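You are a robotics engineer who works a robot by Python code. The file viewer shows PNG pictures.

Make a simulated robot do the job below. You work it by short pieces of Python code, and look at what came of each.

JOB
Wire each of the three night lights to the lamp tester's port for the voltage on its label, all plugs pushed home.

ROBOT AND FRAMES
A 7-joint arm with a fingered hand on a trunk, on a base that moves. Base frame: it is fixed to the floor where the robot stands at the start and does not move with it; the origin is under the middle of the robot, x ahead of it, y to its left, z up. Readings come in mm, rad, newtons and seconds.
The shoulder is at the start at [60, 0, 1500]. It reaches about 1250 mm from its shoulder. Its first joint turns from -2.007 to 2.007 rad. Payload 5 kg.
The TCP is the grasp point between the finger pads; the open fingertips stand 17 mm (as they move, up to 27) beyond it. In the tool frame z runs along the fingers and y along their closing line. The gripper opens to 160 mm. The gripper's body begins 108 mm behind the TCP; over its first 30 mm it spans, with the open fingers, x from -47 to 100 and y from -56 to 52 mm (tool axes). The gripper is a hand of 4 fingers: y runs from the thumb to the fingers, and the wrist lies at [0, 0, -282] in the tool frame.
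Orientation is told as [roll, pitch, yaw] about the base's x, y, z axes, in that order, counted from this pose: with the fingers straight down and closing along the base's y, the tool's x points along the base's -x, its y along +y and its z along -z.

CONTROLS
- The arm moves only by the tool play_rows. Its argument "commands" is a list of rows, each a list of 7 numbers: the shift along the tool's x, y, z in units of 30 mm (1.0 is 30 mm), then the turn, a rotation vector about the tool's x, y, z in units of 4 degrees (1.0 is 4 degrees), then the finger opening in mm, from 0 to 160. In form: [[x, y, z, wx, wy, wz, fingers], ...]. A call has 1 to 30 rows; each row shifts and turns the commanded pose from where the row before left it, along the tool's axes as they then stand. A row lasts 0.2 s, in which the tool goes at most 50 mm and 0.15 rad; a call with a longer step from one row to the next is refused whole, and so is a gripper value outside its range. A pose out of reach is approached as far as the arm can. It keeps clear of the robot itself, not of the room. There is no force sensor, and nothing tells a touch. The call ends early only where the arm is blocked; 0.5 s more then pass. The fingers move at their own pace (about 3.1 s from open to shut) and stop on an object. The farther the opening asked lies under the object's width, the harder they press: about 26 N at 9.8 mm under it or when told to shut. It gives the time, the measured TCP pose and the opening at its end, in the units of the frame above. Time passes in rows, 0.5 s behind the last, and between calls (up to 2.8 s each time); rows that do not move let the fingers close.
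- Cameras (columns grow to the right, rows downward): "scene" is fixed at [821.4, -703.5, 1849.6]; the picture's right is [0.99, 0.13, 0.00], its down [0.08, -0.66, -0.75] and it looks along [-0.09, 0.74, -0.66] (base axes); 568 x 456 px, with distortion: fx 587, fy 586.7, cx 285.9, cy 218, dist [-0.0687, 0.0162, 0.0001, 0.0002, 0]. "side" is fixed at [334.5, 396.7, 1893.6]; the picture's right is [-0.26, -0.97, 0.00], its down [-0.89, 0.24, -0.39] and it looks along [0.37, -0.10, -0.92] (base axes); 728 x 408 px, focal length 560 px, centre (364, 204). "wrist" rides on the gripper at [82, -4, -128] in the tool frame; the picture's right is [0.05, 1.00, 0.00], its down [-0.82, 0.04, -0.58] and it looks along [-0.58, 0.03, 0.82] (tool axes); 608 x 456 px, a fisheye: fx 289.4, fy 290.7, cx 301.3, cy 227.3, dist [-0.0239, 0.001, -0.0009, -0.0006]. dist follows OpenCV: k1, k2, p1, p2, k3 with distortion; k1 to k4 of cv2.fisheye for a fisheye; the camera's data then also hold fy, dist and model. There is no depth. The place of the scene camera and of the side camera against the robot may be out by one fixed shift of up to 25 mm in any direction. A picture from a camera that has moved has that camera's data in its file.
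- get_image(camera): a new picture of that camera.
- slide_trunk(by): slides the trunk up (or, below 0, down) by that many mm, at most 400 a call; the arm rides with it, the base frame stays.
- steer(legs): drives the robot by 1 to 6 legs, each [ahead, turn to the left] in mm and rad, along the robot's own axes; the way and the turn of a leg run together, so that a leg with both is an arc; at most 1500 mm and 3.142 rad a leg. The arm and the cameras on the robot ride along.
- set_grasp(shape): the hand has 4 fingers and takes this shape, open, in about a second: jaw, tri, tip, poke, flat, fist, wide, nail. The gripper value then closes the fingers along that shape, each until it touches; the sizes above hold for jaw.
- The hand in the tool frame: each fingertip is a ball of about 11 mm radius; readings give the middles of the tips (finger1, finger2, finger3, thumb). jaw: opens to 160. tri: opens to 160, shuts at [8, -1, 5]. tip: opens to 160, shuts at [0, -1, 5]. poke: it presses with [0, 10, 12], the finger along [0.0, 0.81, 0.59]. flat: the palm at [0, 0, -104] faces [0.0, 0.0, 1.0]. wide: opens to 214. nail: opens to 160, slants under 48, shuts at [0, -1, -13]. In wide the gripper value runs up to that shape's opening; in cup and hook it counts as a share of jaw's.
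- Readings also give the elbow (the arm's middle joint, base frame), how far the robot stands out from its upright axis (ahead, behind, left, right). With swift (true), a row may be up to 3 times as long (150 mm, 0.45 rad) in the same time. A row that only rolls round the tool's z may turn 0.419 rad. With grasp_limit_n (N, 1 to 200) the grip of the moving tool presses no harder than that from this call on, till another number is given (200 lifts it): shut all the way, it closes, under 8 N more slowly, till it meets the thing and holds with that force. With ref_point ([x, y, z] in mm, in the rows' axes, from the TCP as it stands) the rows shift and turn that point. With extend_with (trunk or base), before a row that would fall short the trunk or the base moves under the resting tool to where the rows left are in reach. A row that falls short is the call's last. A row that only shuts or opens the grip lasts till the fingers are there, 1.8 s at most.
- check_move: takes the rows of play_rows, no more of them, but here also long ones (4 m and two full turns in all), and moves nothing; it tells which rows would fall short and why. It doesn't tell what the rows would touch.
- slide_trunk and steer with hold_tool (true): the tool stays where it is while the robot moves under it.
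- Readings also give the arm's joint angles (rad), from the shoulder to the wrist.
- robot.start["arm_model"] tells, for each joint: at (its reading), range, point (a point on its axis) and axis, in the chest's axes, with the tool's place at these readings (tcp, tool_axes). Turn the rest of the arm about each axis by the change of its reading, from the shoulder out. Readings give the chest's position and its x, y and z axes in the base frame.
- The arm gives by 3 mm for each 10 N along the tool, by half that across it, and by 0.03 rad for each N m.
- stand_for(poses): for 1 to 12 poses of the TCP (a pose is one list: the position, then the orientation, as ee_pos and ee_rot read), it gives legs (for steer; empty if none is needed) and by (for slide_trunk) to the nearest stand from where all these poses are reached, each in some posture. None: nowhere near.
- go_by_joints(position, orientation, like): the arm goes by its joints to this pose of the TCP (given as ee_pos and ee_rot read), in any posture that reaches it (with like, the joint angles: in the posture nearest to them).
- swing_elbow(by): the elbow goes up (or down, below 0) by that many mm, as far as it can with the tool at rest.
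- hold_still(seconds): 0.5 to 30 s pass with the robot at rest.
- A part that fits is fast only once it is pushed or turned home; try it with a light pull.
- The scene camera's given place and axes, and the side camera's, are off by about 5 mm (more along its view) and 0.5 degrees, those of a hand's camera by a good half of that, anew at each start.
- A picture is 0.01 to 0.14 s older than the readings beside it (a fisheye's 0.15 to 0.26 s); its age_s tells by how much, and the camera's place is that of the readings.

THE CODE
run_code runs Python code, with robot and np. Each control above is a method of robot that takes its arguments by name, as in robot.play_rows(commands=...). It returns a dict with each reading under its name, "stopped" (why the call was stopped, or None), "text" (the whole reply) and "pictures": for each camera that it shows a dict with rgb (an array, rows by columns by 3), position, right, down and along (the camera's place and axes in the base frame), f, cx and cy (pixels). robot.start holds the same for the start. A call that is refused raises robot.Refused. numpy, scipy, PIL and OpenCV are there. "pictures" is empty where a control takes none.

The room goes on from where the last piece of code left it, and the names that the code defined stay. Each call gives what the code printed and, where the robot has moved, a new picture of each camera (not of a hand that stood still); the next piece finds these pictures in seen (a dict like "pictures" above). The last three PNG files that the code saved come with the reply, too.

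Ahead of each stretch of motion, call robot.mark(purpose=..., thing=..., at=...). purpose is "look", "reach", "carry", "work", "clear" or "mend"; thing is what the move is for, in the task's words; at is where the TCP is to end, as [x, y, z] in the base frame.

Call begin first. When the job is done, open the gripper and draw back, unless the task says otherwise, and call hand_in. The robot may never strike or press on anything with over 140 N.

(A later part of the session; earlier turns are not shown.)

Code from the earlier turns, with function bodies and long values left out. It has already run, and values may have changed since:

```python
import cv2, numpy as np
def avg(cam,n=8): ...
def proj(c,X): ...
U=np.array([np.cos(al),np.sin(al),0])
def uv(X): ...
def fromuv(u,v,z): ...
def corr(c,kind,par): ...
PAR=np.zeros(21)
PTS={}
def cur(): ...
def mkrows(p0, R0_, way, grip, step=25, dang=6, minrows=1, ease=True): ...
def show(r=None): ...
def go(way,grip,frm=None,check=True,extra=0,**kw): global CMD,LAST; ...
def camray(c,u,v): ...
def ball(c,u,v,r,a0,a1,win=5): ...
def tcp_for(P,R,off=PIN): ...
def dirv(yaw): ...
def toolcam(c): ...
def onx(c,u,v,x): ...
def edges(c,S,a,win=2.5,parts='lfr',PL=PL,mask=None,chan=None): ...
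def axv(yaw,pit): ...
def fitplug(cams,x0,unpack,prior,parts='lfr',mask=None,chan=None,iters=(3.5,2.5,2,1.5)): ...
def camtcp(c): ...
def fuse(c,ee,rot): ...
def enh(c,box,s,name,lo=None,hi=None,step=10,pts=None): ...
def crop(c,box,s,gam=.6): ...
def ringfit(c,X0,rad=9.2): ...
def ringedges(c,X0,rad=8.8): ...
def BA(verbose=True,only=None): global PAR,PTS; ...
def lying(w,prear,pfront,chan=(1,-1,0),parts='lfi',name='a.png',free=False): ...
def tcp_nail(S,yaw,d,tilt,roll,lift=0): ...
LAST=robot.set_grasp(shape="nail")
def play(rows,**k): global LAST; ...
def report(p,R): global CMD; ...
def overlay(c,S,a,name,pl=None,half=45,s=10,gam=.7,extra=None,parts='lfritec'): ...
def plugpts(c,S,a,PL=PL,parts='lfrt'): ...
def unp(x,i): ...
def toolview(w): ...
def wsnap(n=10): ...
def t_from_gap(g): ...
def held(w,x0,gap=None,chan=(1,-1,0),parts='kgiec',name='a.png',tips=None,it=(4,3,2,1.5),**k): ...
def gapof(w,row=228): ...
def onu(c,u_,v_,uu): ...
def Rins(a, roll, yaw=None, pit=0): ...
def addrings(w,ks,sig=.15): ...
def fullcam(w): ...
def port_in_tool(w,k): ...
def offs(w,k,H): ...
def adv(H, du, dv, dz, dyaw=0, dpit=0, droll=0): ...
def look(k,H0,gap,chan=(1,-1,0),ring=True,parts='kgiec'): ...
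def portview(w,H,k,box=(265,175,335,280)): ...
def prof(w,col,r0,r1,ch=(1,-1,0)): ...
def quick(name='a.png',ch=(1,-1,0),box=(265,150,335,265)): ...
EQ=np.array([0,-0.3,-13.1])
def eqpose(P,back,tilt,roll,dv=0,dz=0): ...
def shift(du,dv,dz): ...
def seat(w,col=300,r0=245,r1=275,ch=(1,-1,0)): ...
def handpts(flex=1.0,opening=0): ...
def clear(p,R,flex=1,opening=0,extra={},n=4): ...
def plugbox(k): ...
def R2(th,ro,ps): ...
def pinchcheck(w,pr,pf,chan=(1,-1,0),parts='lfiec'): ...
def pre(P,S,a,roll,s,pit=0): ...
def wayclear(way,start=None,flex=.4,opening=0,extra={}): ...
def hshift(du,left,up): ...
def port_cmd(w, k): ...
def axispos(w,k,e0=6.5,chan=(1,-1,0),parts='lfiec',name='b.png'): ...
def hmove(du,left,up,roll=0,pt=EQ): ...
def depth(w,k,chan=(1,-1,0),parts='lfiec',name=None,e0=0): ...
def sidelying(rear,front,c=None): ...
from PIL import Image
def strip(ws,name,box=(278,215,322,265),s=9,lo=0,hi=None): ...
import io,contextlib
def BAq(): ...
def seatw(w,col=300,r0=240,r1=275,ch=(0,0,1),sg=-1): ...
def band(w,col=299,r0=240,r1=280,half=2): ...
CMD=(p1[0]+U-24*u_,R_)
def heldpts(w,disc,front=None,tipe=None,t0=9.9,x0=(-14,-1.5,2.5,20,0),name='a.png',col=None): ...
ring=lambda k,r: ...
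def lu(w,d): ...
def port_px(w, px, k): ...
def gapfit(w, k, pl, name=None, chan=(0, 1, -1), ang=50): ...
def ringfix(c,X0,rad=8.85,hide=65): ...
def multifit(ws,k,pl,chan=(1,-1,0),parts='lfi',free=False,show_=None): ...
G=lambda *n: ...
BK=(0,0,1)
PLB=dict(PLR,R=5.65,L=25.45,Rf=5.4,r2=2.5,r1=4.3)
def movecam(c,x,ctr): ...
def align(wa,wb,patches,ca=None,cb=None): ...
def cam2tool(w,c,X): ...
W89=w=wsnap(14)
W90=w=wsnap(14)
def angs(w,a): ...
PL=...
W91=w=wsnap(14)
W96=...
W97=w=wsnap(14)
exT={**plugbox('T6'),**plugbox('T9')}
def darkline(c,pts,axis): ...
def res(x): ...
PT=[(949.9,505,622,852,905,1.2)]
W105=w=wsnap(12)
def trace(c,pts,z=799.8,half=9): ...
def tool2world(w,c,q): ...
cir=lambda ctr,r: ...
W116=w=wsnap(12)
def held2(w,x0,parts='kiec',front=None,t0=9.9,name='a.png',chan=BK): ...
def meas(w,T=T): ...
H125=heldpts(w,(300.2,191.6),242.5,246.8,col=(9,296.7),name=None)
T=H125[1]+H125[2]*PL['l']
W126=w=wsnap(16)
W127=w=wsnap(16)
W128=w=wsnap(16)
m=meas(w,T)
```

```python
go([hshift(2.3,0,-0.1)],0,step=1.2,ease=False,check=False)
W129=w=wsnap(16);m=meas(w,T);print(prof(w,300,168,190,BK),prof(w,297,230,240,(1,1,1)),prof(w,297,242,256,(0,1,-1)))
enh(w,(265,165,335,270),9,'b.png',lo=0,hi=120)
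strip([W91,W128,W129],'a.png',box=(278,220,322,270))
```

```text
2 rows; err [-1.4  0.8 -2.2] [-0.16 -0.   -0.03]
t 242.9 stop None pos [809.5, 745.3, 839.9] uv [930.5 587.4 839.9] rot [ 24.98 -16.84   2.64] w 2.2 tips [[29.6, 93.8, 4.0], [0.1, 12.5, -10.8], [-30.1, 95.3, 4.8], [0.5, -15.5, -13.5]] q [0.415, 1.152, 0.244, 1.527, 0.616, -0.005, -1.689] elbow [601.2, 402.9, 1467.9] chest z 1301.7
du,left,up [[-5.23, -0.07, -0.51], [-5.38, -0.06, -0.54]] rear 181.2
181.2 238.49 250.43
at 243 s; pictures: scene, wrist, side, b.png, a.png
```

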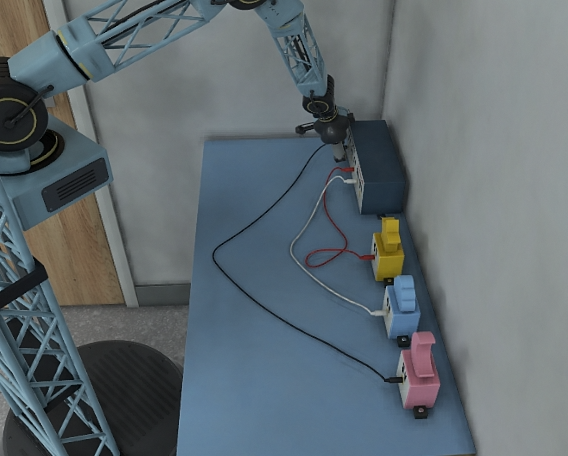

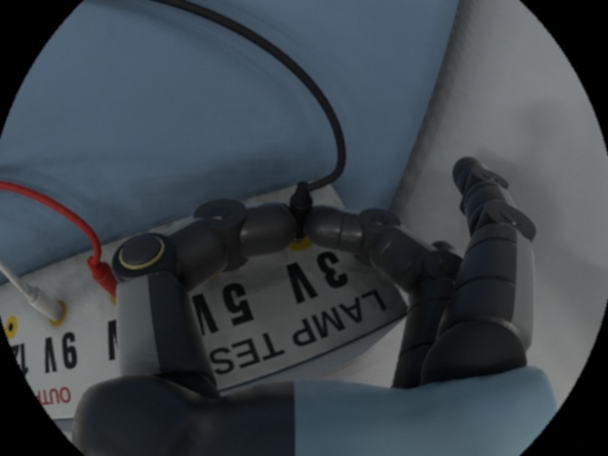

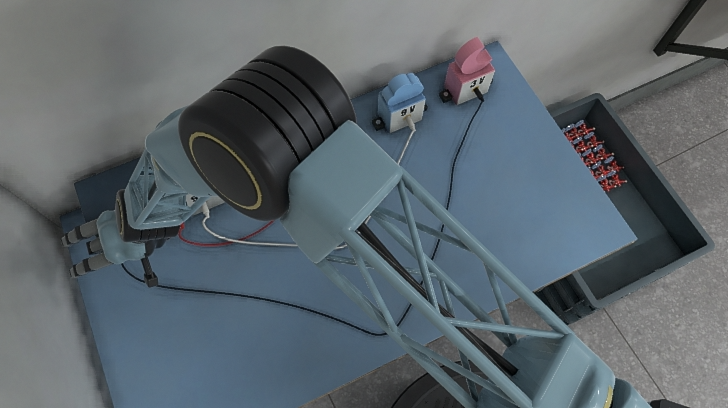

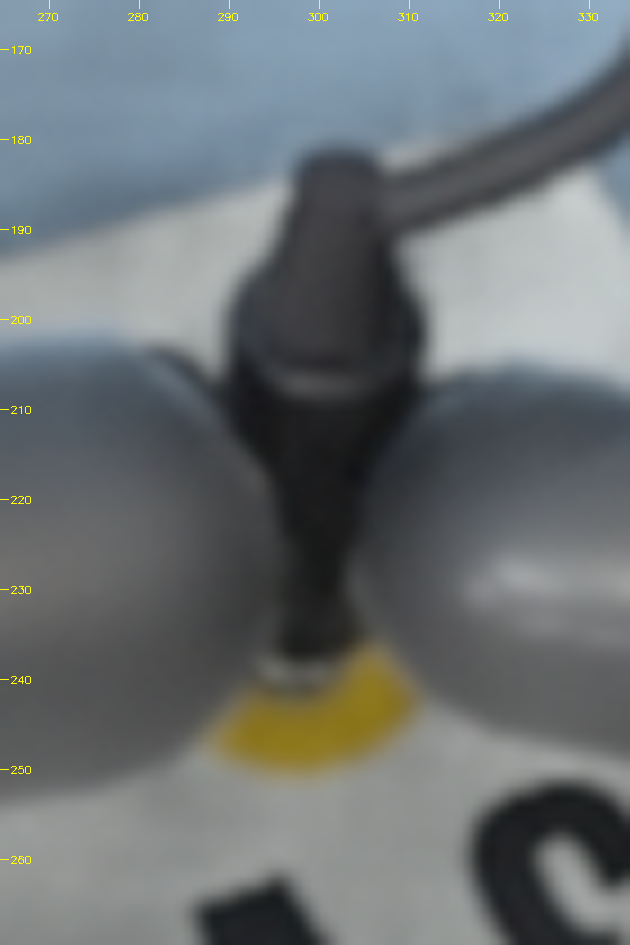

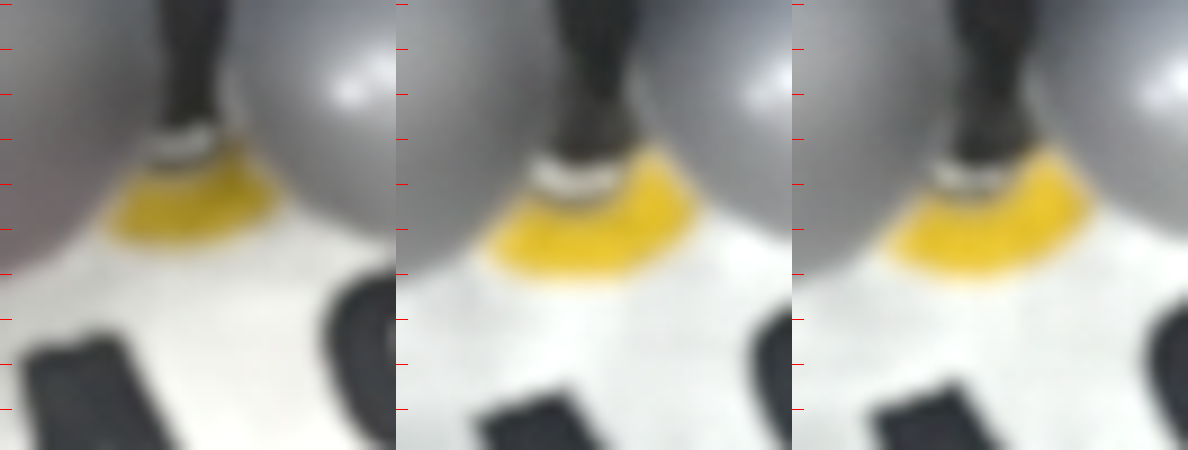

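```python
robot.mark(purpose='work',thing="black cable's plug at the tester's 3 V port: shift the grip back",at=[round(float(x),1) for x in hshift(-7.5,0,0)[0]])
play([[0,0,0,0,0,0,7]]);show()
W130=w=wsnap(10);r130=prof(w,301,166,188,BK);print(r130,prof(w,297,228,240,(1,1,1)),prof(w,297,240,254,(0,1,-1)))
enh(w,(265,160,335,265),8,'b.png',lo=0,hi=120)
if 172<r130<183:
    go([hshift(-7.5,-0.8,-0.4)],7,step=4,check=False)
    W131=w=wsnap(12);enh(w,(265,165,335,275),8,'a.png',lo=0,hi=120)
    print(prof(w,302,178,198,BK),prof(w,298,236,247,(1,1,1)),prof(w,298,248,262,(0,1,-1)))
```

```text
t 244.5 stop None pos [811.0, 746.2, 841.9] uv [932.1 588.  841.9] rot [ 25.04 -17.02   2.64] w 7.6 tips [[28.9, 123.5, -14.2], [-0.1, 14.3, -12.3], [-31.0, 123.5, -14.1], [0.5, -15.5, -13.5]] q [0.415, 1.154, 0.243, 1.522, 0.616, -0.003, -1.689] elbow [599.4, 399.9, 1466.0] chest z 1301.7
174.54 233.53 246.08
2 rows; err [ 0.4  2.3 -0.1] [-0.1  -0.17 -0.02]
t 245.4 stop None pos [804.0, 744.9, 841.3] uv [925.  588.  841.3] rot [ 25.04 -17.02   2.64] w 7.0 tips [[29.1, 122.5, -13.8], [-0.1, 14.3, -12.3], [-30.1, 123.0, -14.0], [0.5, -15.5, -13.5]] q [0.421, 1.15, 0.255, 1.543, 0.611, -0.023, -1.689] elbow [596.2, 397.4, 1472.7] chest z 1301.7
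185.94 242.03 254.18
at 245 s; pictures: scene, wrist, side, b.png, a.png
```

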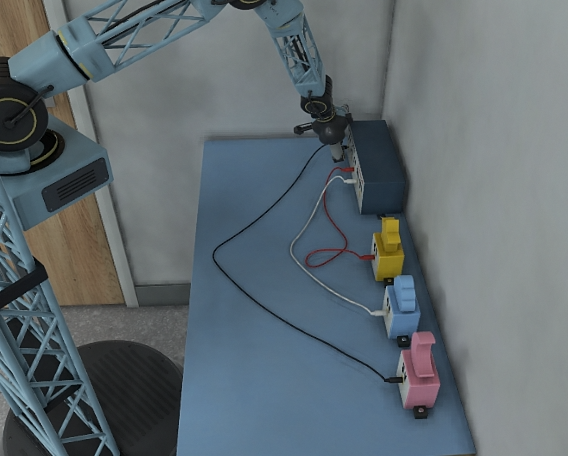

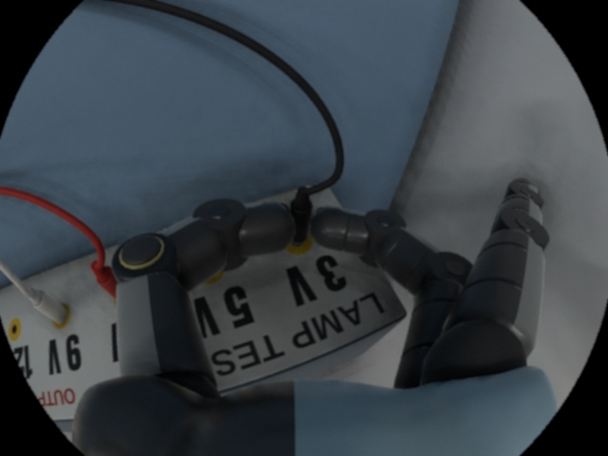

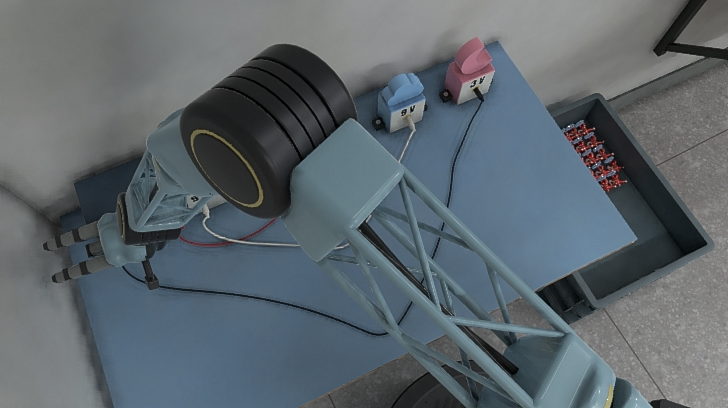

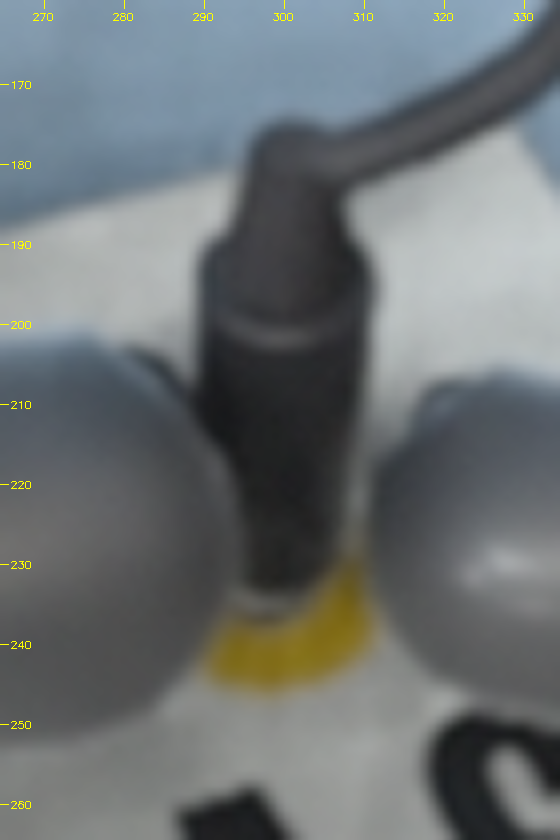

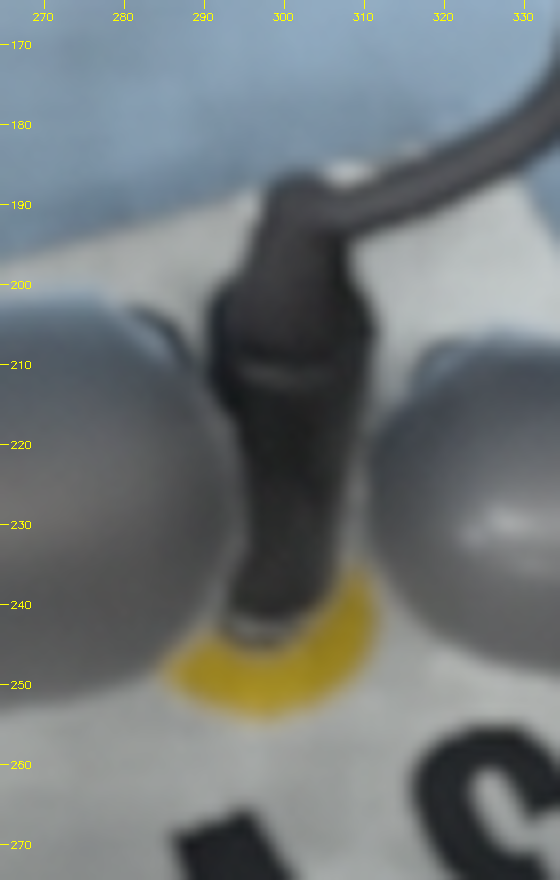

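```python
with contextlib.redirect_stdout(io.StringIO()): cb=align(W116,W131,PT)
P=CMD[0]+w['R']@cam2tool(w,cb,PTS['T3']);print(uv(P))
tgt=eqpose(P,27.0,27,24.5,dz=-0.8)
print(uv(tgt[0]),uv(CMD[0]),clear(*eqpose(PTS['T3'],27,27,24.5,dz=-.8),0,17,exT),clear(*eqpose(PTS['T3'],20,27,24.5),1,7,exT))
robot.mark(purpose='reach',thing="black cable's plug at the tester's 3 V port",at=[round(float(x),1) for x in tgt[0]])
play([[0,0,0,0,0,0,18]])
go([tgt],18,step=4,dang=3,check=False)
W132=w=wsnap(14);enh(w,(255,165,345,285),7,'a.png',lo=5,hi=130)
addrings(w,['T3']);BAq()
x=axispos(w,'T3',6.5,chan=(1,1,0),parts='lfiec',name='b.png')
print(prof(w,299,246,260,(1,1,1)),prof(w,299,258,272,(0,1,-1)))
```

```text
[948.6 583.6 842.5]
[927.5 588.7 831.2] [924.2 585.8 841.4] [(7.6, 'f1', 'wall'), (15.0, 'th', 'tester'), (15.2, 'th', 'pT6'), (15.9, 'f2', 'tester')] [(4.5, 'f3', 'tester'), (8.0, 'th', 'tester'), (8.9, 'f2', 'tester'), (16.5, 'th', 'pT6')]
3 rows; err [ 0.9  3.1 -1.1] [-0.09 -0.06 -0.26]
t 247.3 stop None pos [807.3, 749.2, 830.1] uv [929.  591.6 830.1] rot [ 26.99 -24.47  -1.78] w 16.3 tips [[29.8, 124.0, -15.1], [0.0, 19.1, -11.3], [-29.9, 125.1, -15.6], [0.9, -22.1, -14.2]] q [0.463, 1.192, 0.358, 1.593, 0.572, -0.281, -1.7] elbow [611.8, 388.1, 1447.6] chest z 1302.1
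T3 [299.29 252.46] [0.22 0.3  8.9 ]
e,yaw,pitch,offs [ 3.92 -1.2   4.54  0.27 -1.06] sd [1.54 0.36 0.69 0.16 0.66] rms 1.66 | pads: back of shoulder 22.3 left -1.1 up 0.9 | from face 26.3 left -0.3 up -2.3
255.94 267.08
at 247 s; pictures: scene, wrist, side, a.png, b.png
```

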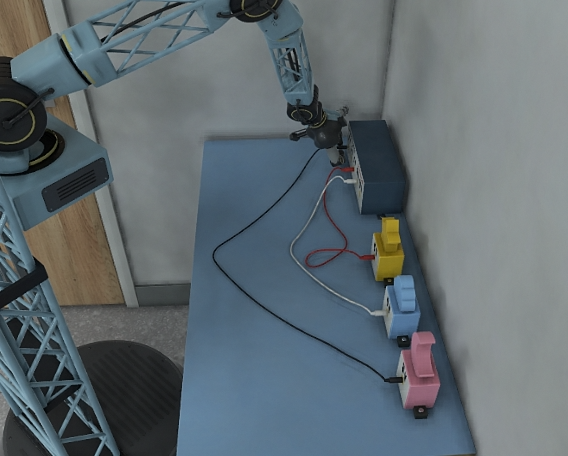

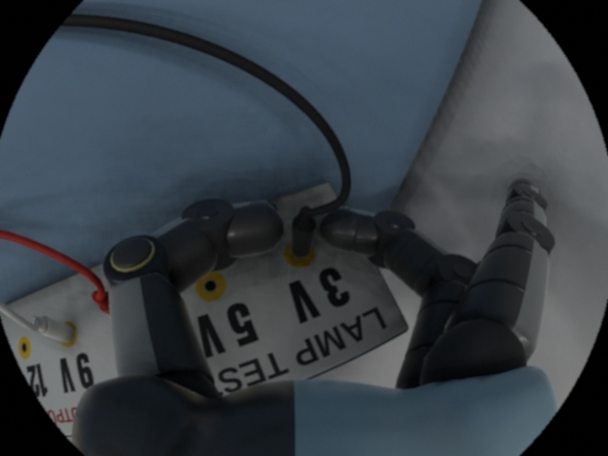

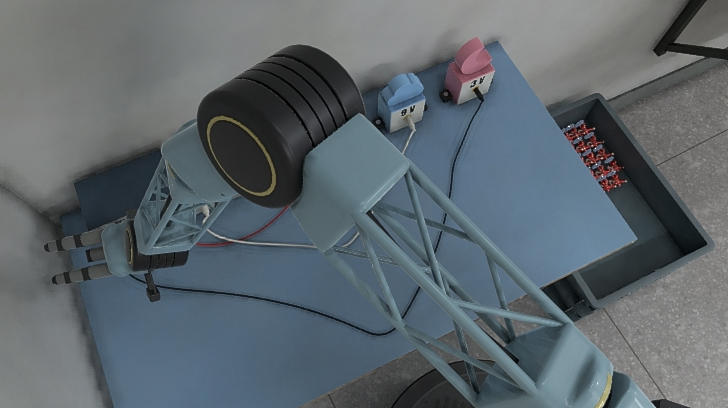

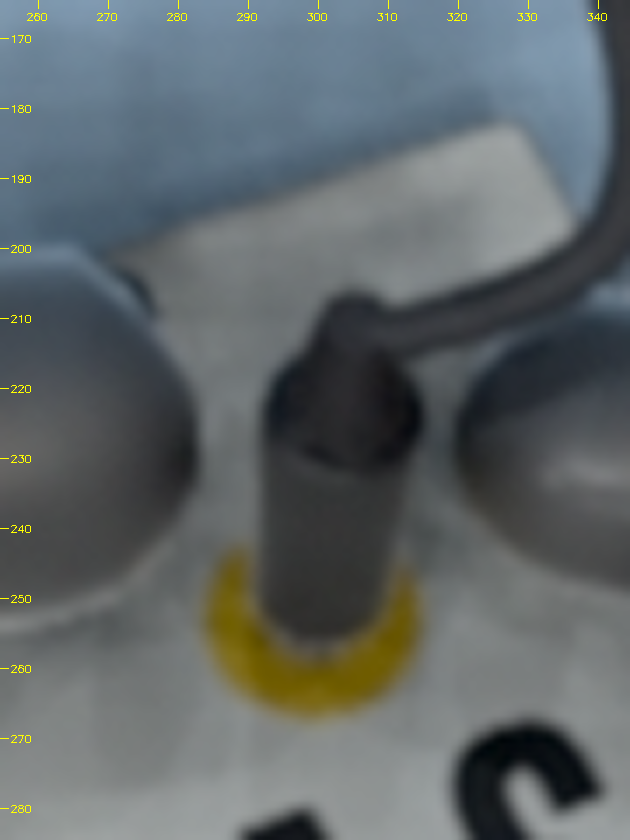

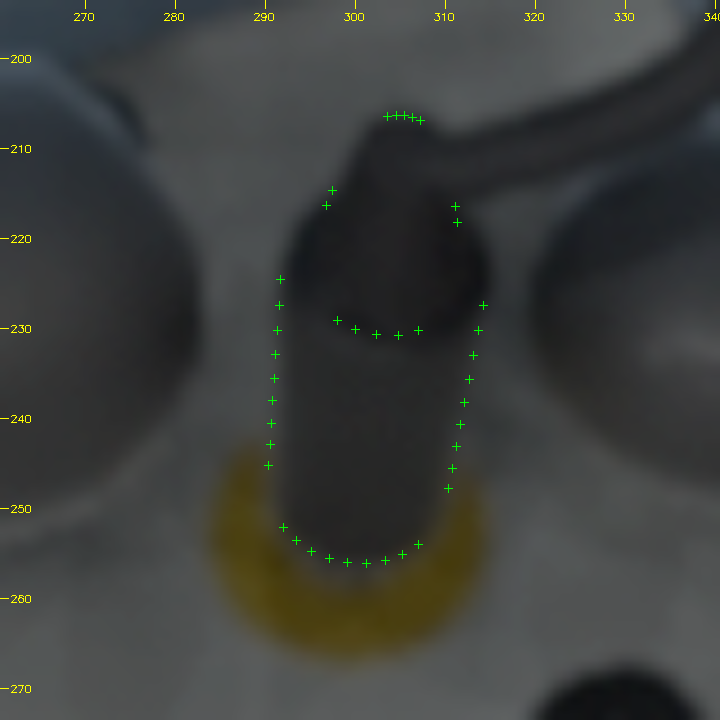

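```python
robot.mark(purpose='work',thing="black cable's other plug home in the tester's 3 V port",at=[round(float(x),1) for x in hshift(15,0.3,2)[0]])
go([hshift(0,0.8,0.2)],12,step=2,check=False,grasp_limit_n=200)
play([[0,0,0,0,0,0,0]]*2);show()
W133=w=wsnap(10);print(seat(w));enh(w,(255,165,345,285),6,'c.png',lo=5,hi=130)
if 5.5<LAST['gripper_width']<9:
    go([hshift(2,-0.4,1.7),hshift(15.0,-0.4,1.7)],0,step=2,ease=False,check=False)
    W134=w=wsnap(14);enh(w,(255,165,345,285),7,'a.png',lo=5,hi=130);print(seat(w),seat(w,299));gapfit(w,'T3',PLB)
    strip([W96,W133,W134],'b.png',box=(278,235,322,275))
```

```text
1 rows; err [-0.3  2.7 -0.3] [-0.09 -0.06 -0.26]
t 248.5 stop None pos [806.0, 749.4, 831.4] uv [927.7 592.  831.4] rot [ 26.99 -24.47  -1.78] w 10.9 tips [[29.8, 118.3, -8.7], [0.9, 14.0, -12.8], [-30.3, 119.7, -9.8], [0.9, -18.6, -14.1]] q [0.461, 1.192, 0.356, 1.592, 0.574, -0.281, -1.7] elbow [611.7, 389.8, 1450.5] chest z 1302.1
t 249.5 stop None pos [806.3, 749.4, 831.3] uv [928.  592.  831.3] rot [ 26.93 -24.35  -1.83] w 7.8 tips [[30.4, 103.4, 0.5], [-0.4, 12.1, -12.9], [-29.0, 100.1, 3.3], [-0.1, -16.4, -15.0]] q [0.461, 1.192, 0.356, 1.592, 0.574, -0.279, -1.7] elbow [611.7, 389.8, 1450.5] chest z 1302.1
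(np.float64(256.13), np.float64(264.72), np.float64(8.59))
8 rows; err [-7.9  1.8 -1.3] [ 0.01  0.11 -0.04]
t 251.3 stop None pos [813.3, 750.2, 831.8] uv [935.1 591.5 831.8] rot [ 27.1  -24.29  -1.6 ] w 8.0 tips [[29.8, 100.2, 2.9], [0.6, 13.3, -14.0], [-30.1, 98.9, 3.9], [-0.3, -15.5, -15.9]] q [0.459, 1.194, 0.346, 1.573, 0.574, -0.257, -1.698] elbow [614.5, 392.1, 1448.1] chest z 1301.7
(np.float64(252.77), np.float64(258.54), np.float64(5.77)) (np.float64(252.91), np.float64(258.62), np.float64(5.71))
T3 tan 0.45 band mm [3.   3.15 3.3  3.4  3.3  3.4  3.7  3.5  3.65 3.5  3.6 ] centre mean 3.46 outer 8.42
at 251 s; pictures: scene, wrist, side, c.png, a.png, b.png
```

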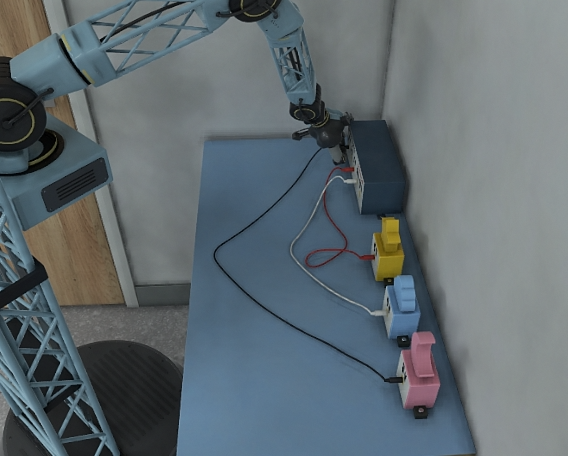

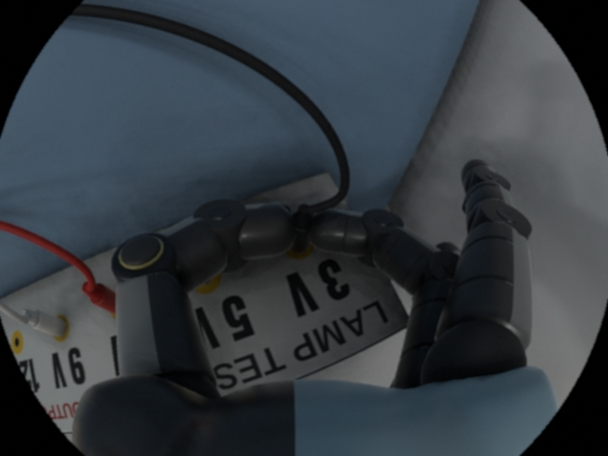

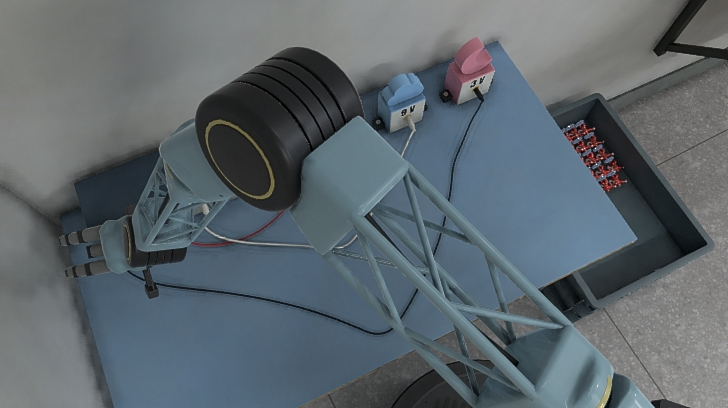

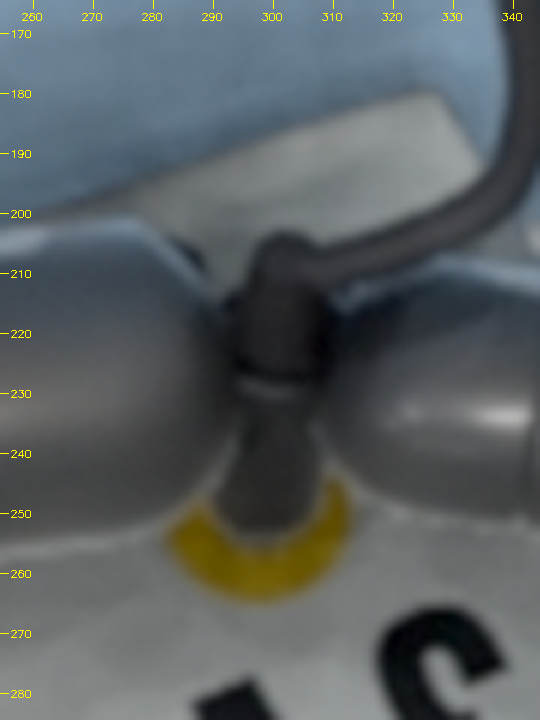

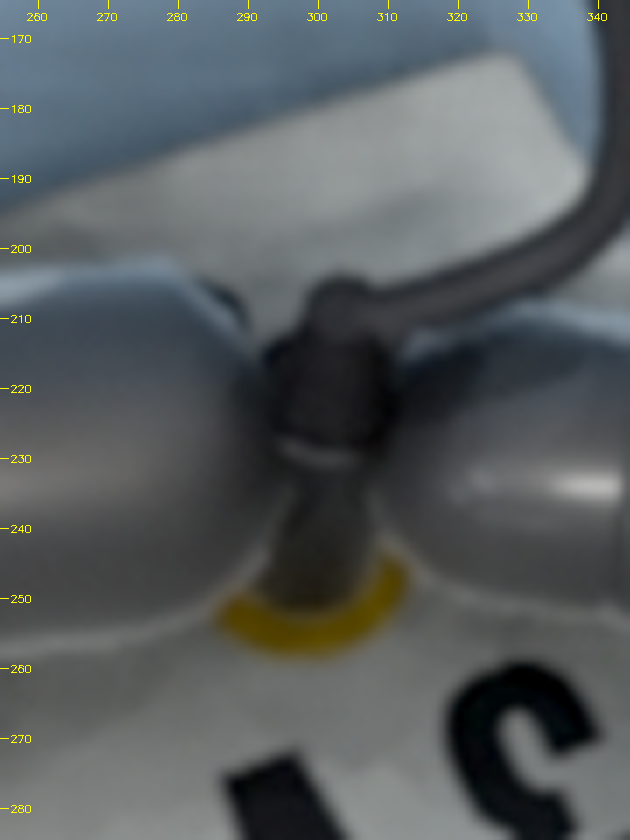

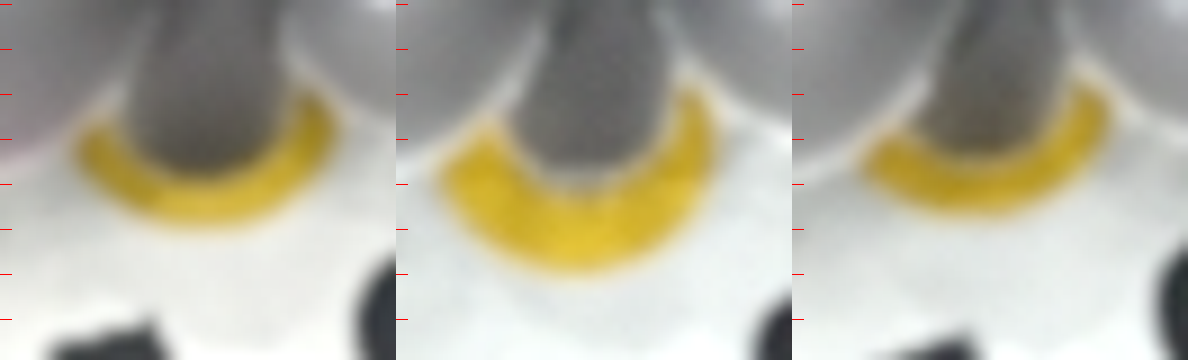

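```python
go([hshift(2.4,-0.3,0.3)],0,step=1.3,ease=False,check=False)
W135=w=wsnap(20);print(seat(w),seat(w,299));gapfit(w,'T3',PLB)
strip([W96,W134,W135],'b.png',box=(278,235,322,275))
```

```text
2 rows; err [-8.3  1.7 -0.2] [-0.14  0.11  0.  ]
t 251.9 stop None pos [815.4, 750.1, 833.0] uv [937.1 591.  833. ] rot [ 26.93 -24.29  -1.49] w 8.2 tips [[29.8, 100.2, 2.9], [0.6, 13.3, -14.0], [-30.1, 98.9, 3.9], [-0.3, -15.5, -15.9]] q [0.459, 1.194, 0.344, 1.573, 0.572, -0.255, -1.696] elbow [614.5, 392.1, 1448.1] chest z 1301.6
(np.float64(252.57), np.float64(258.47), np.float64(5.9)) (np.float64(252.66), np.float64(258.54), np.float64(5.88))
T3 tan 0.46 band mm [3.05 2.95 3.25 3.15 3.4  3.5  3.45 3.45 3.4  3.4  2.75] centre mean 3.39 outer 9.29
at 252 s; pictures: scene, wrist, side, b.png
```

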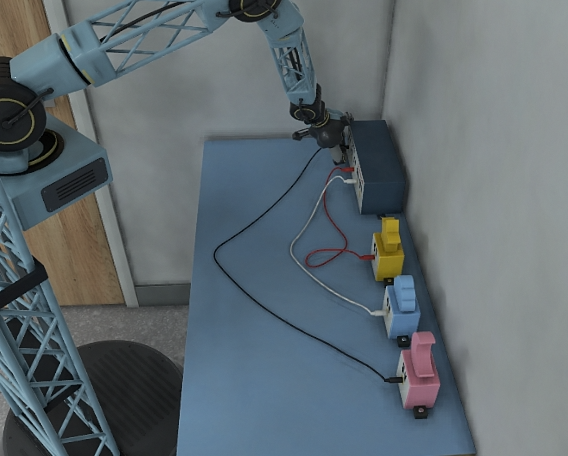

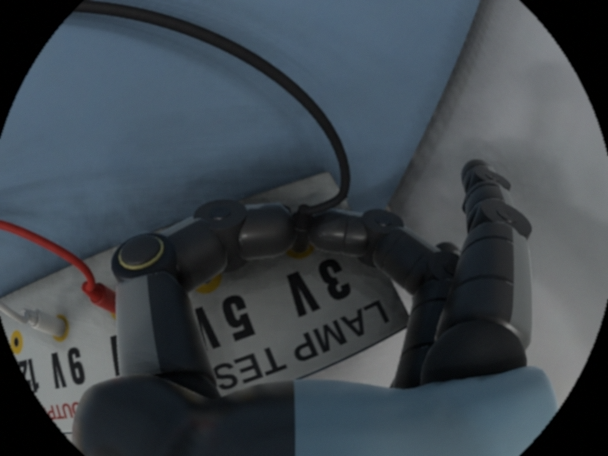

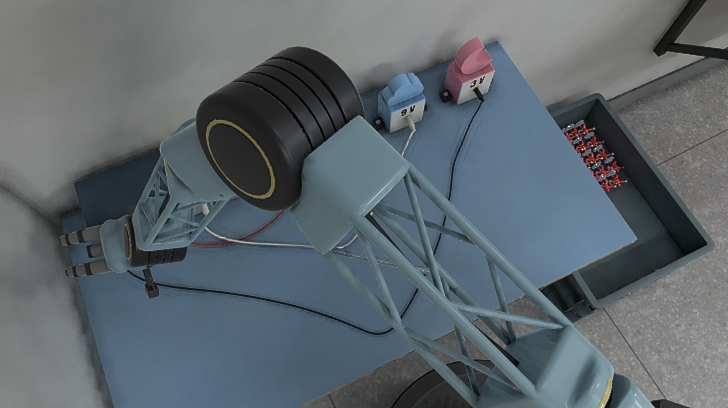

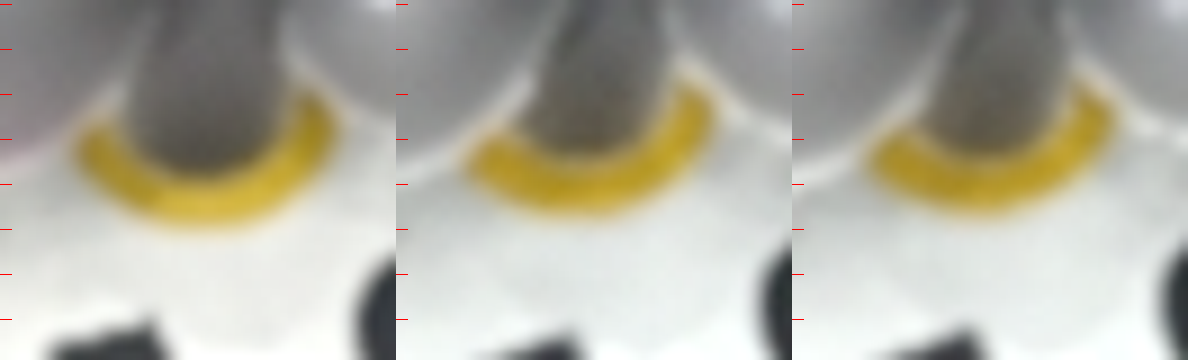

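```python
with contextlib.redirect_stdout(io.StringIO()): cb=align(W116,w,PT)
p_true=tool2world(w,cb,np.zeros(3));print('true tcp',uv(p_true),'cmd',uv(CMD[0]))
Rt=np.stack([tool2world(w,cb,e)-p_true for e in np.eye(3)],1)
print(clear(p_true,Rt,.85,7,exT,6))
cor=fromuv(950,624,909);print('corner in tool',cam2tool(w,cb,cor).round(1),'pads from face',((PTS['T3']-p_true-Rt@EQ)@U).round(1))
enh(w,(350,220,470,400),5,'a.png',lo=0,hi=110,pts=proj(cb,np.array([cor,fromuv(950,624,880),fromuv(980,624,909)])))
sd=avg('side',10);Cd=corr(sd,'side',PAR)
enh(sd,(45,195,150,295),9,'b.png',pts=proj(Cd,np.array([cor,fromuv(1000,624,909),fromuv(950,580,909)])))
```

```text
true tcp [935.9 590.9 832.6] cmd [944.9 587.9 833.2]
[(6.8, 'f3', 'tester'), (7.8, 'th', 'tester'), (8.5, 'f2', 'tester'), (17.1, 'palm', 'tester'), (17.2, 'th', 'pT6'), (22.4, 'th', 'table')]
corner in tool [-37.4  61.8 -43.6] pads from face 19.8
at 252 s; pictures: a.png, b.png
```

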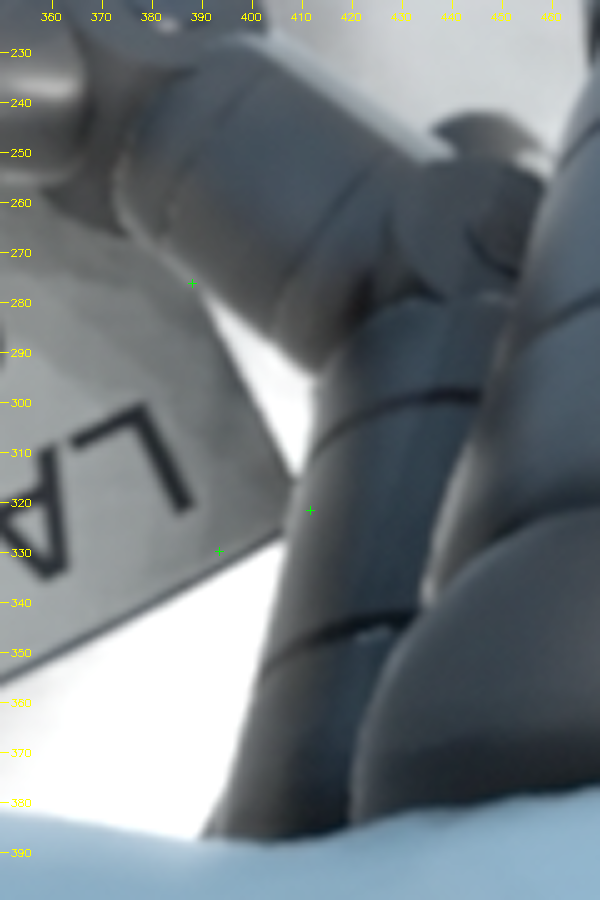

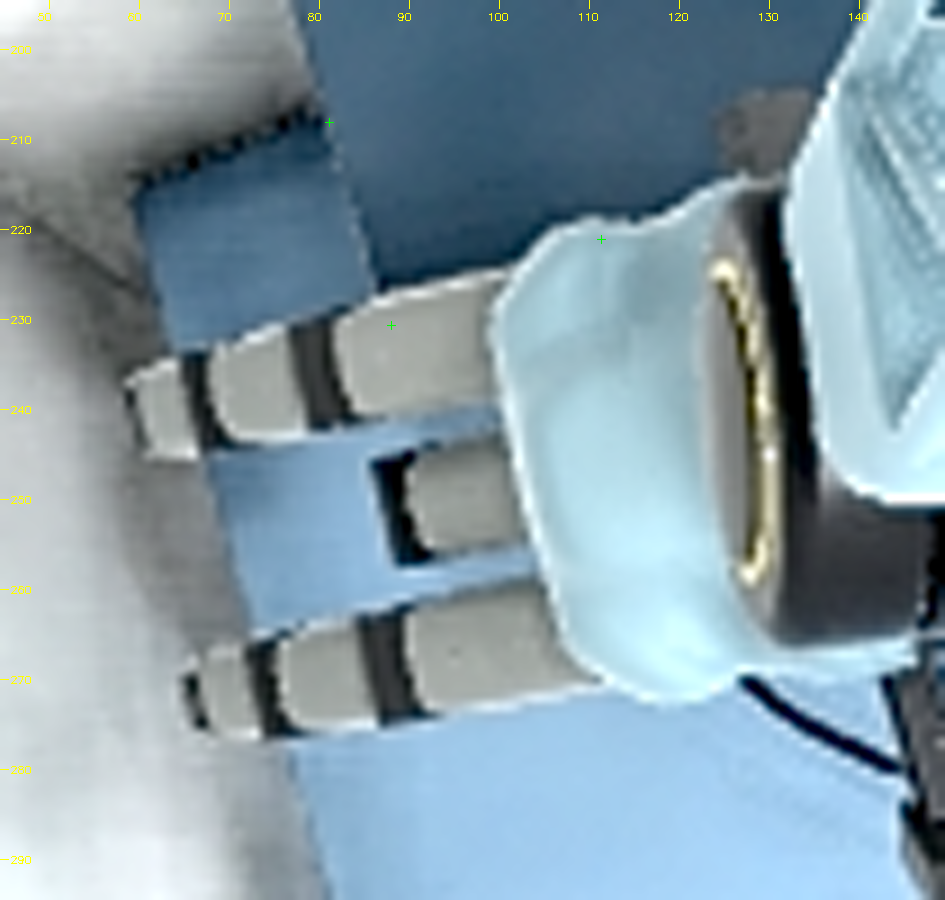

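```python
W136=wsnap(12)
print(seat(W136)); gapfit(W136,'T3',PLB)
Image.fromarray(W136['rgb']).resize((1216,912),Image.BICUBIC).save('w.png')
strip([W96,W97,W134,W135,W136],'s.png',box=(275,225,325,285),s=6)
s=avg('side',6); Image.fromarray(s['rgb']).resize((1456,816),Image.BICUBIC).save('side.png')
show()
```

```text
(np.float64(252.61), np.float64(258.47), np.float64(5.86))
T3 tan 0.46 band mm [2.95 3.05 3.1  3.25 3.4  3.55 3.5  3.35 3.5  3.25 3.5 ] centre mean 3.41 outer 9.29
t 251.9 stop None pos [815.4, 750.1, 833.0] uv [937.1 591.  833. ] rot [ 26.93 -24.29  -1.49] w 8.2 tips [[29.8, 100.2, 2.9], [0.6, 13.3, -14.0], [-30.1, 98.9, 3.9], [-0.3, -15.5, -15.9]] q [0.459, 1.194, 0.344, 1.573, 0.572, -0.255, -1.696] elbow [614.5, 392.1, 1448.1] chest z 1301.6
at 252 s; pictures: w.png, s.png, side.png
```

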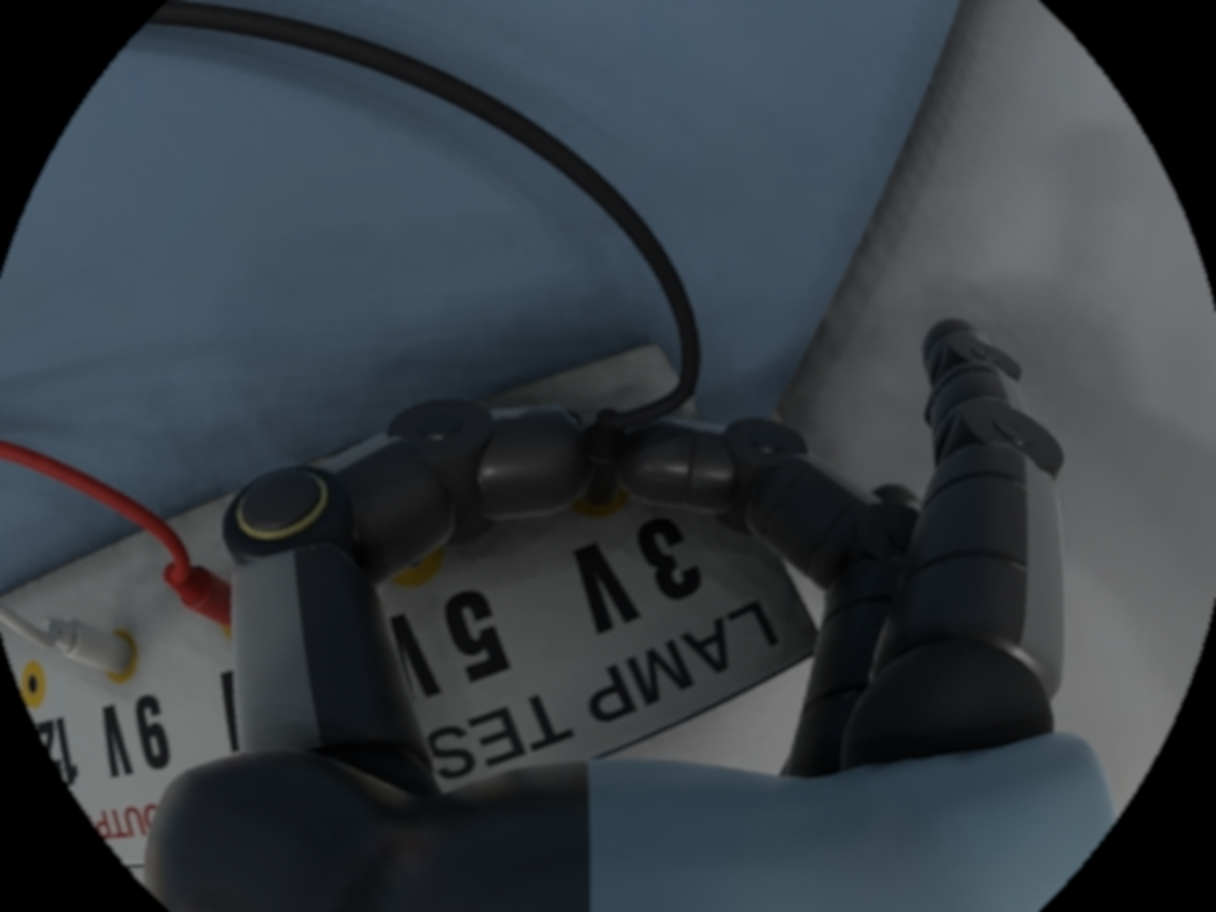

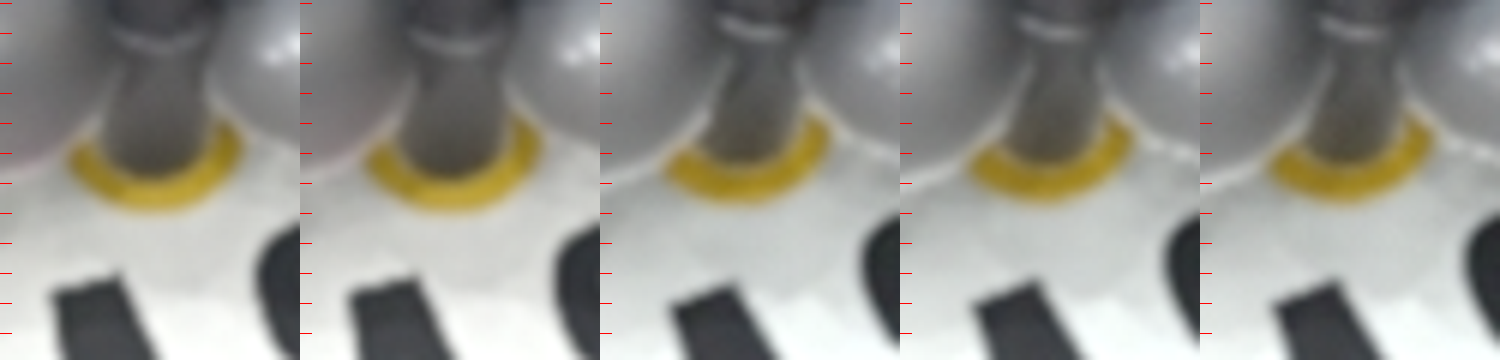

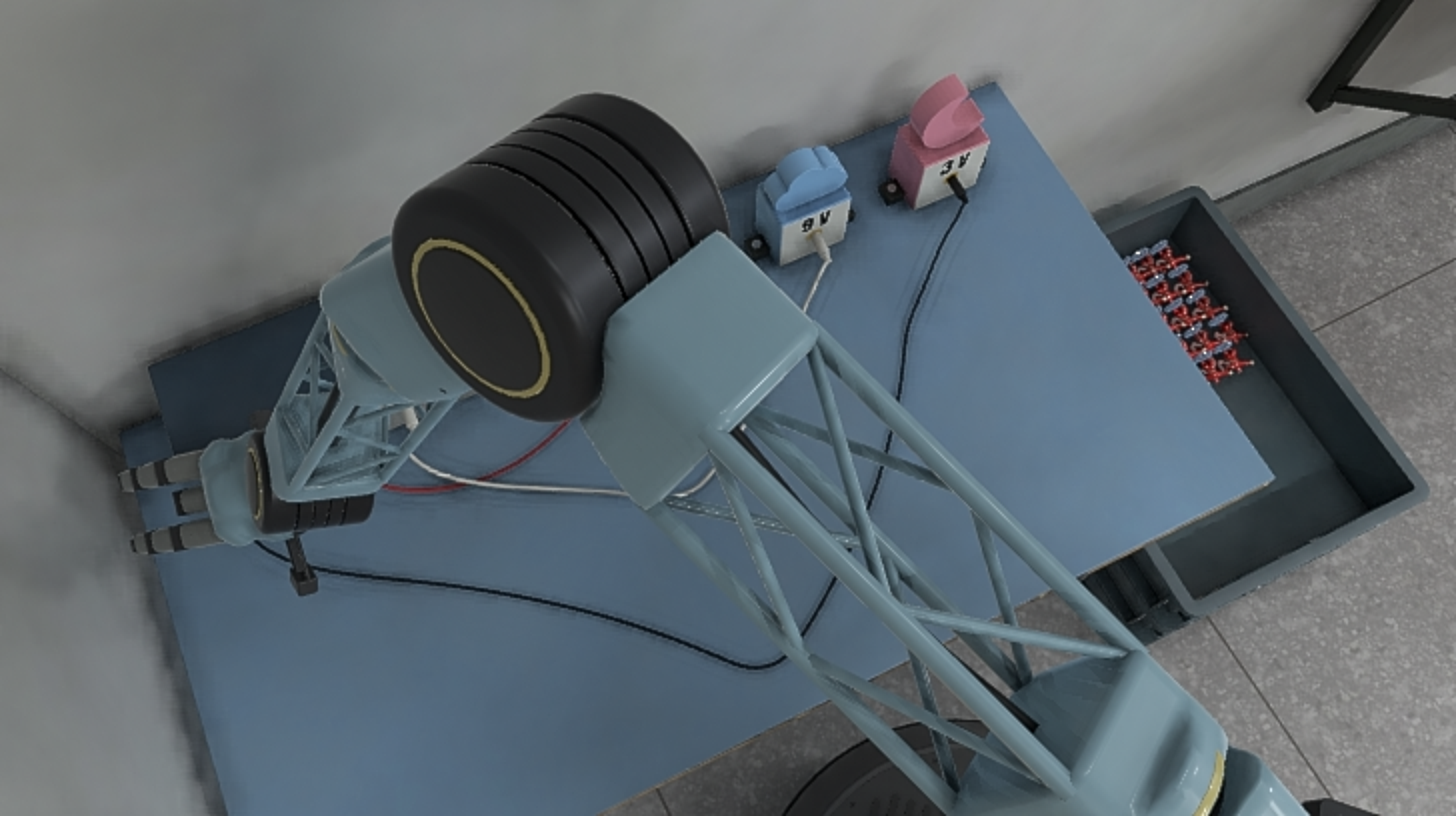

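```python
import re
names=sorted([k for k in globals() if re.fullmatch(r'W\d+',k)],key=lambda s:int(s[1:]))
print(W136.keys())
for k in names:
    n=int(k[1:])
    if n in range(88,100) or n>=124:
        w=globals()[k]
        try:
            c=fullcam(w)
            print(k,'cam uv',uv(c['position']), {kk:np.round(w[kk],3).tolist() for kk in w if kk in('ee_pos','ee_rot','tcp')}, w.get('tips',[0,0,0,0])[1::2])
        except Exception as e: print(k,e)
```

```text
dict_keys(['position', 'right', 'down', 'along', 'f', 'cx', 'cy', 'fy', 'dist', 'model', 'age_s', 'rgb', 'std', 'flt', 'tcp', 'R', 'tips'])
W88 cam uv [ 806.4 -248.   937.8] {'tcp': [945.738, -43.896, 840.719]} [[0.2, 10.8, -9.9], [0.6, -16.3, -13.4]]
W89 cam uv [ 808.7 -245.   937. ] {'tcp': [947.787, -40.787, 840.157]} [[-0.2, 10.7, -11.2], [0.6, -16.3, -13.4]]
W90 cam uv [ 818.5 -247.5  936.5] {'tcp': [956.926, -40.423, 839.24]} [[-0.2, 10.7, -11.2], [-0.5, -16.8, -13.6]]
W91 cam uv [ 821.5 -246.7  938.5] {'tcp': [959.671, -39.057, 841.162]} [[-0.2, 10.7, -11.2], [-0.5, -16.8, -13.6]]
W92 cam uv [ 822.7 -247.   938.7] {'tcp': [961.187, -39.236, 841.678]} [[0.4, 14.4, -11.3], [0.2, -17.1, -13.7]]
W93 cam uv [ 811.5 -247.2  937.8] {'tcp': [950.272, -41.391, 840.873]} [[0.4, 14.4, -11.3], [0.2, -17.1, -13.7]]
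W94 cam uv [ 797.7 -238.2  905.1] {'tcp': [952.514, -39.432, 828.958]} [[0.4, 18.7, -11.4], [-0.3, -21.6, -14.1]]
W95 cam uv [ 798.2 -239.1  905. ] {'tcp': [952.957, -39.724, 828.636]} [[-0.5, 13.3, -13.1], [0.0, -16.3, -14.6]]
W96 cam uv [ 804.7 -238.6  907.9] {'tcp': [959.089, -38.038, 831.347]} [[-0.5, 13.3, -13.1], [0.1, -14.6, -15.6]]
W97 cam uv [ 803.1 -238.1  907.2] {'tcp': [957.703, -38.071, 830.977]} [[-0.5, 13.3, -13.1], [0.1, -15.8, -15.4]]
W98 cam uv [ 801.8 -246.2  928.6] {'tcp': [957.895, -46.233, 852.306]} [[0.3, 20.7, -12.0], [0.0, -22.4, -13.6]]
W99 cam uv [649.6 218.8 916.5] {'tcp': [602.756, 465.05, 836.556]} [[0.3, 20.7, -12.0], [0.0, -22.4, -13.6]]
W124 cam uv [792.8 564.7 881.7] {'tcp': [803.034, 745.155, 802.606]} [[0.0, 12.4, -12.2], [-0.4, -17.2, -15.1]]
W125 cam uv [790.2 543.5 927.8] {'tcp': [790.821, 739.706, 840.579]} [[0.0, 11.9, -10.3], [0.5, -15.5, -13.5]]
W126 cam uv [799.9 544.6 928.9] {'tcp': [799.735, 743.988, 841.607]} [[0.0, 11.9, -10.3], [0.5, -15.5, -13.5]]
W127 cam uv [805.  543.4 928.3] {'tcp': [804.936, 743.713, 840.963]} [[-0.2, 12.7, -11.3], [0.5, -15.5, -13.5]]
W128 cam uv [808.5 543.7 929.7] {'tcp': [808.333, 744.469, 842.254]} [[0.1, 11.1, -11.4], [0.5, -15.5, -13.5]]
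W129 cam uv [810.5 544.  928.1] {'tcp': [810.177, 745.302, 840.63]} [[0.1, 12.5, -10.8], [0.5, -15.5, -13.5]]
W130 cam uv [812.4 544.  929.1] {'tcp': [812.277, 745.7, 841.956]} [[-0.1, 14.3, -12.3], [0.5, -15.5, -13.5]]
W131 cam uv [804.8 545.  928. ] {'tcp': [804.558, 745.284, 840.907]} [[-0.1, 14.3, -12.3], [0.5, -15.5, -13.5]]
W132 cam uv [795.6 555.4 899.6] {'tcp': [807.881, 748.896, 829.998]} [[0.0, 19.1, -11.3], [0.9, -22.1, -14.2]]
W133 cam uv [795.  556.5 901.1] {'tcp': [807.118, 749.464, 831.193]} [[-0.4, 12.1, -12.9], [-0.1, -16.4, -15.0]]
W134 cam uv [802.2 555.1 902.3] {'tcp': [813.987, 750.15, 832.173]} [[0.6, 13.3, -14.0], [-0.3, -15.5, -15.9]]
W135 cam uv [803.4 554.8 902.9] {'tcp': [815.18, 750.108, 832.761]} [[0.6, 13.3, -14.0], [-0.3, -15.5, -15.9]]
W136 cam uv [803.4 554.8 902.9] {'tcp': [815.18, 750.108, 832.761]} [[0.6, 13.3, -14.0], [-0.3, -15.5, -15.9]]
at 252 s; pictures: none, as the robot has not moved
```

```python
tg=hshift(-11.7,1.0,-0.6)
robot.mark(purpose="work",thing="black cable's plug in the tester's 3 V port (light pull check)",at=[float(x) for x in tg[0]])
go([tg],0,step=3.6,ease=False,check=False)
W137=wsnap(12)
print(uv(W137['tcp']),uv(CMD[0]))
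print(seat(W137)); gapfit(W137,'T3',PLB)
strip([W96,W97,W133,W136,W137],'s.png',box=(275,225,325,285),s=6)
```

```text
4 rows; err [1.6 3.6 0.6] [ 0.01 -0.12 -0.1 ]
t 252.9 stop None pos [813.5, 751.0, 833.7] uv [935.4 592.3 833.7] rot [ 27.1  -24.52  -1.66] w 7.1 tips [[29.8, 100.2, 2.9], [-0.3, 13.3, -13.2], [-30.1, 98.9, 3.9], [0.9, -14.7, -14.3]] q [0.457, 1.19, 0.346, 1.581, 0.569, -0.265, -1.691] elbow [612.4, 390.1, 1450.2] chest z 1301.3
[935.9 591.5 833.1] [933.2 589.1 833.1]
(np.float64(252.21), np.float64(257.66), np.float64(5.45))
T3 tan 0.46 band mm [3.05 3.15 3.1  3.15 3.3  3.2  3.2  3.35 3.4  3.3  2.95] centre mean 3.24 outer 8.63
at 253 s; pictures: scene, wrist, side, s.png
```

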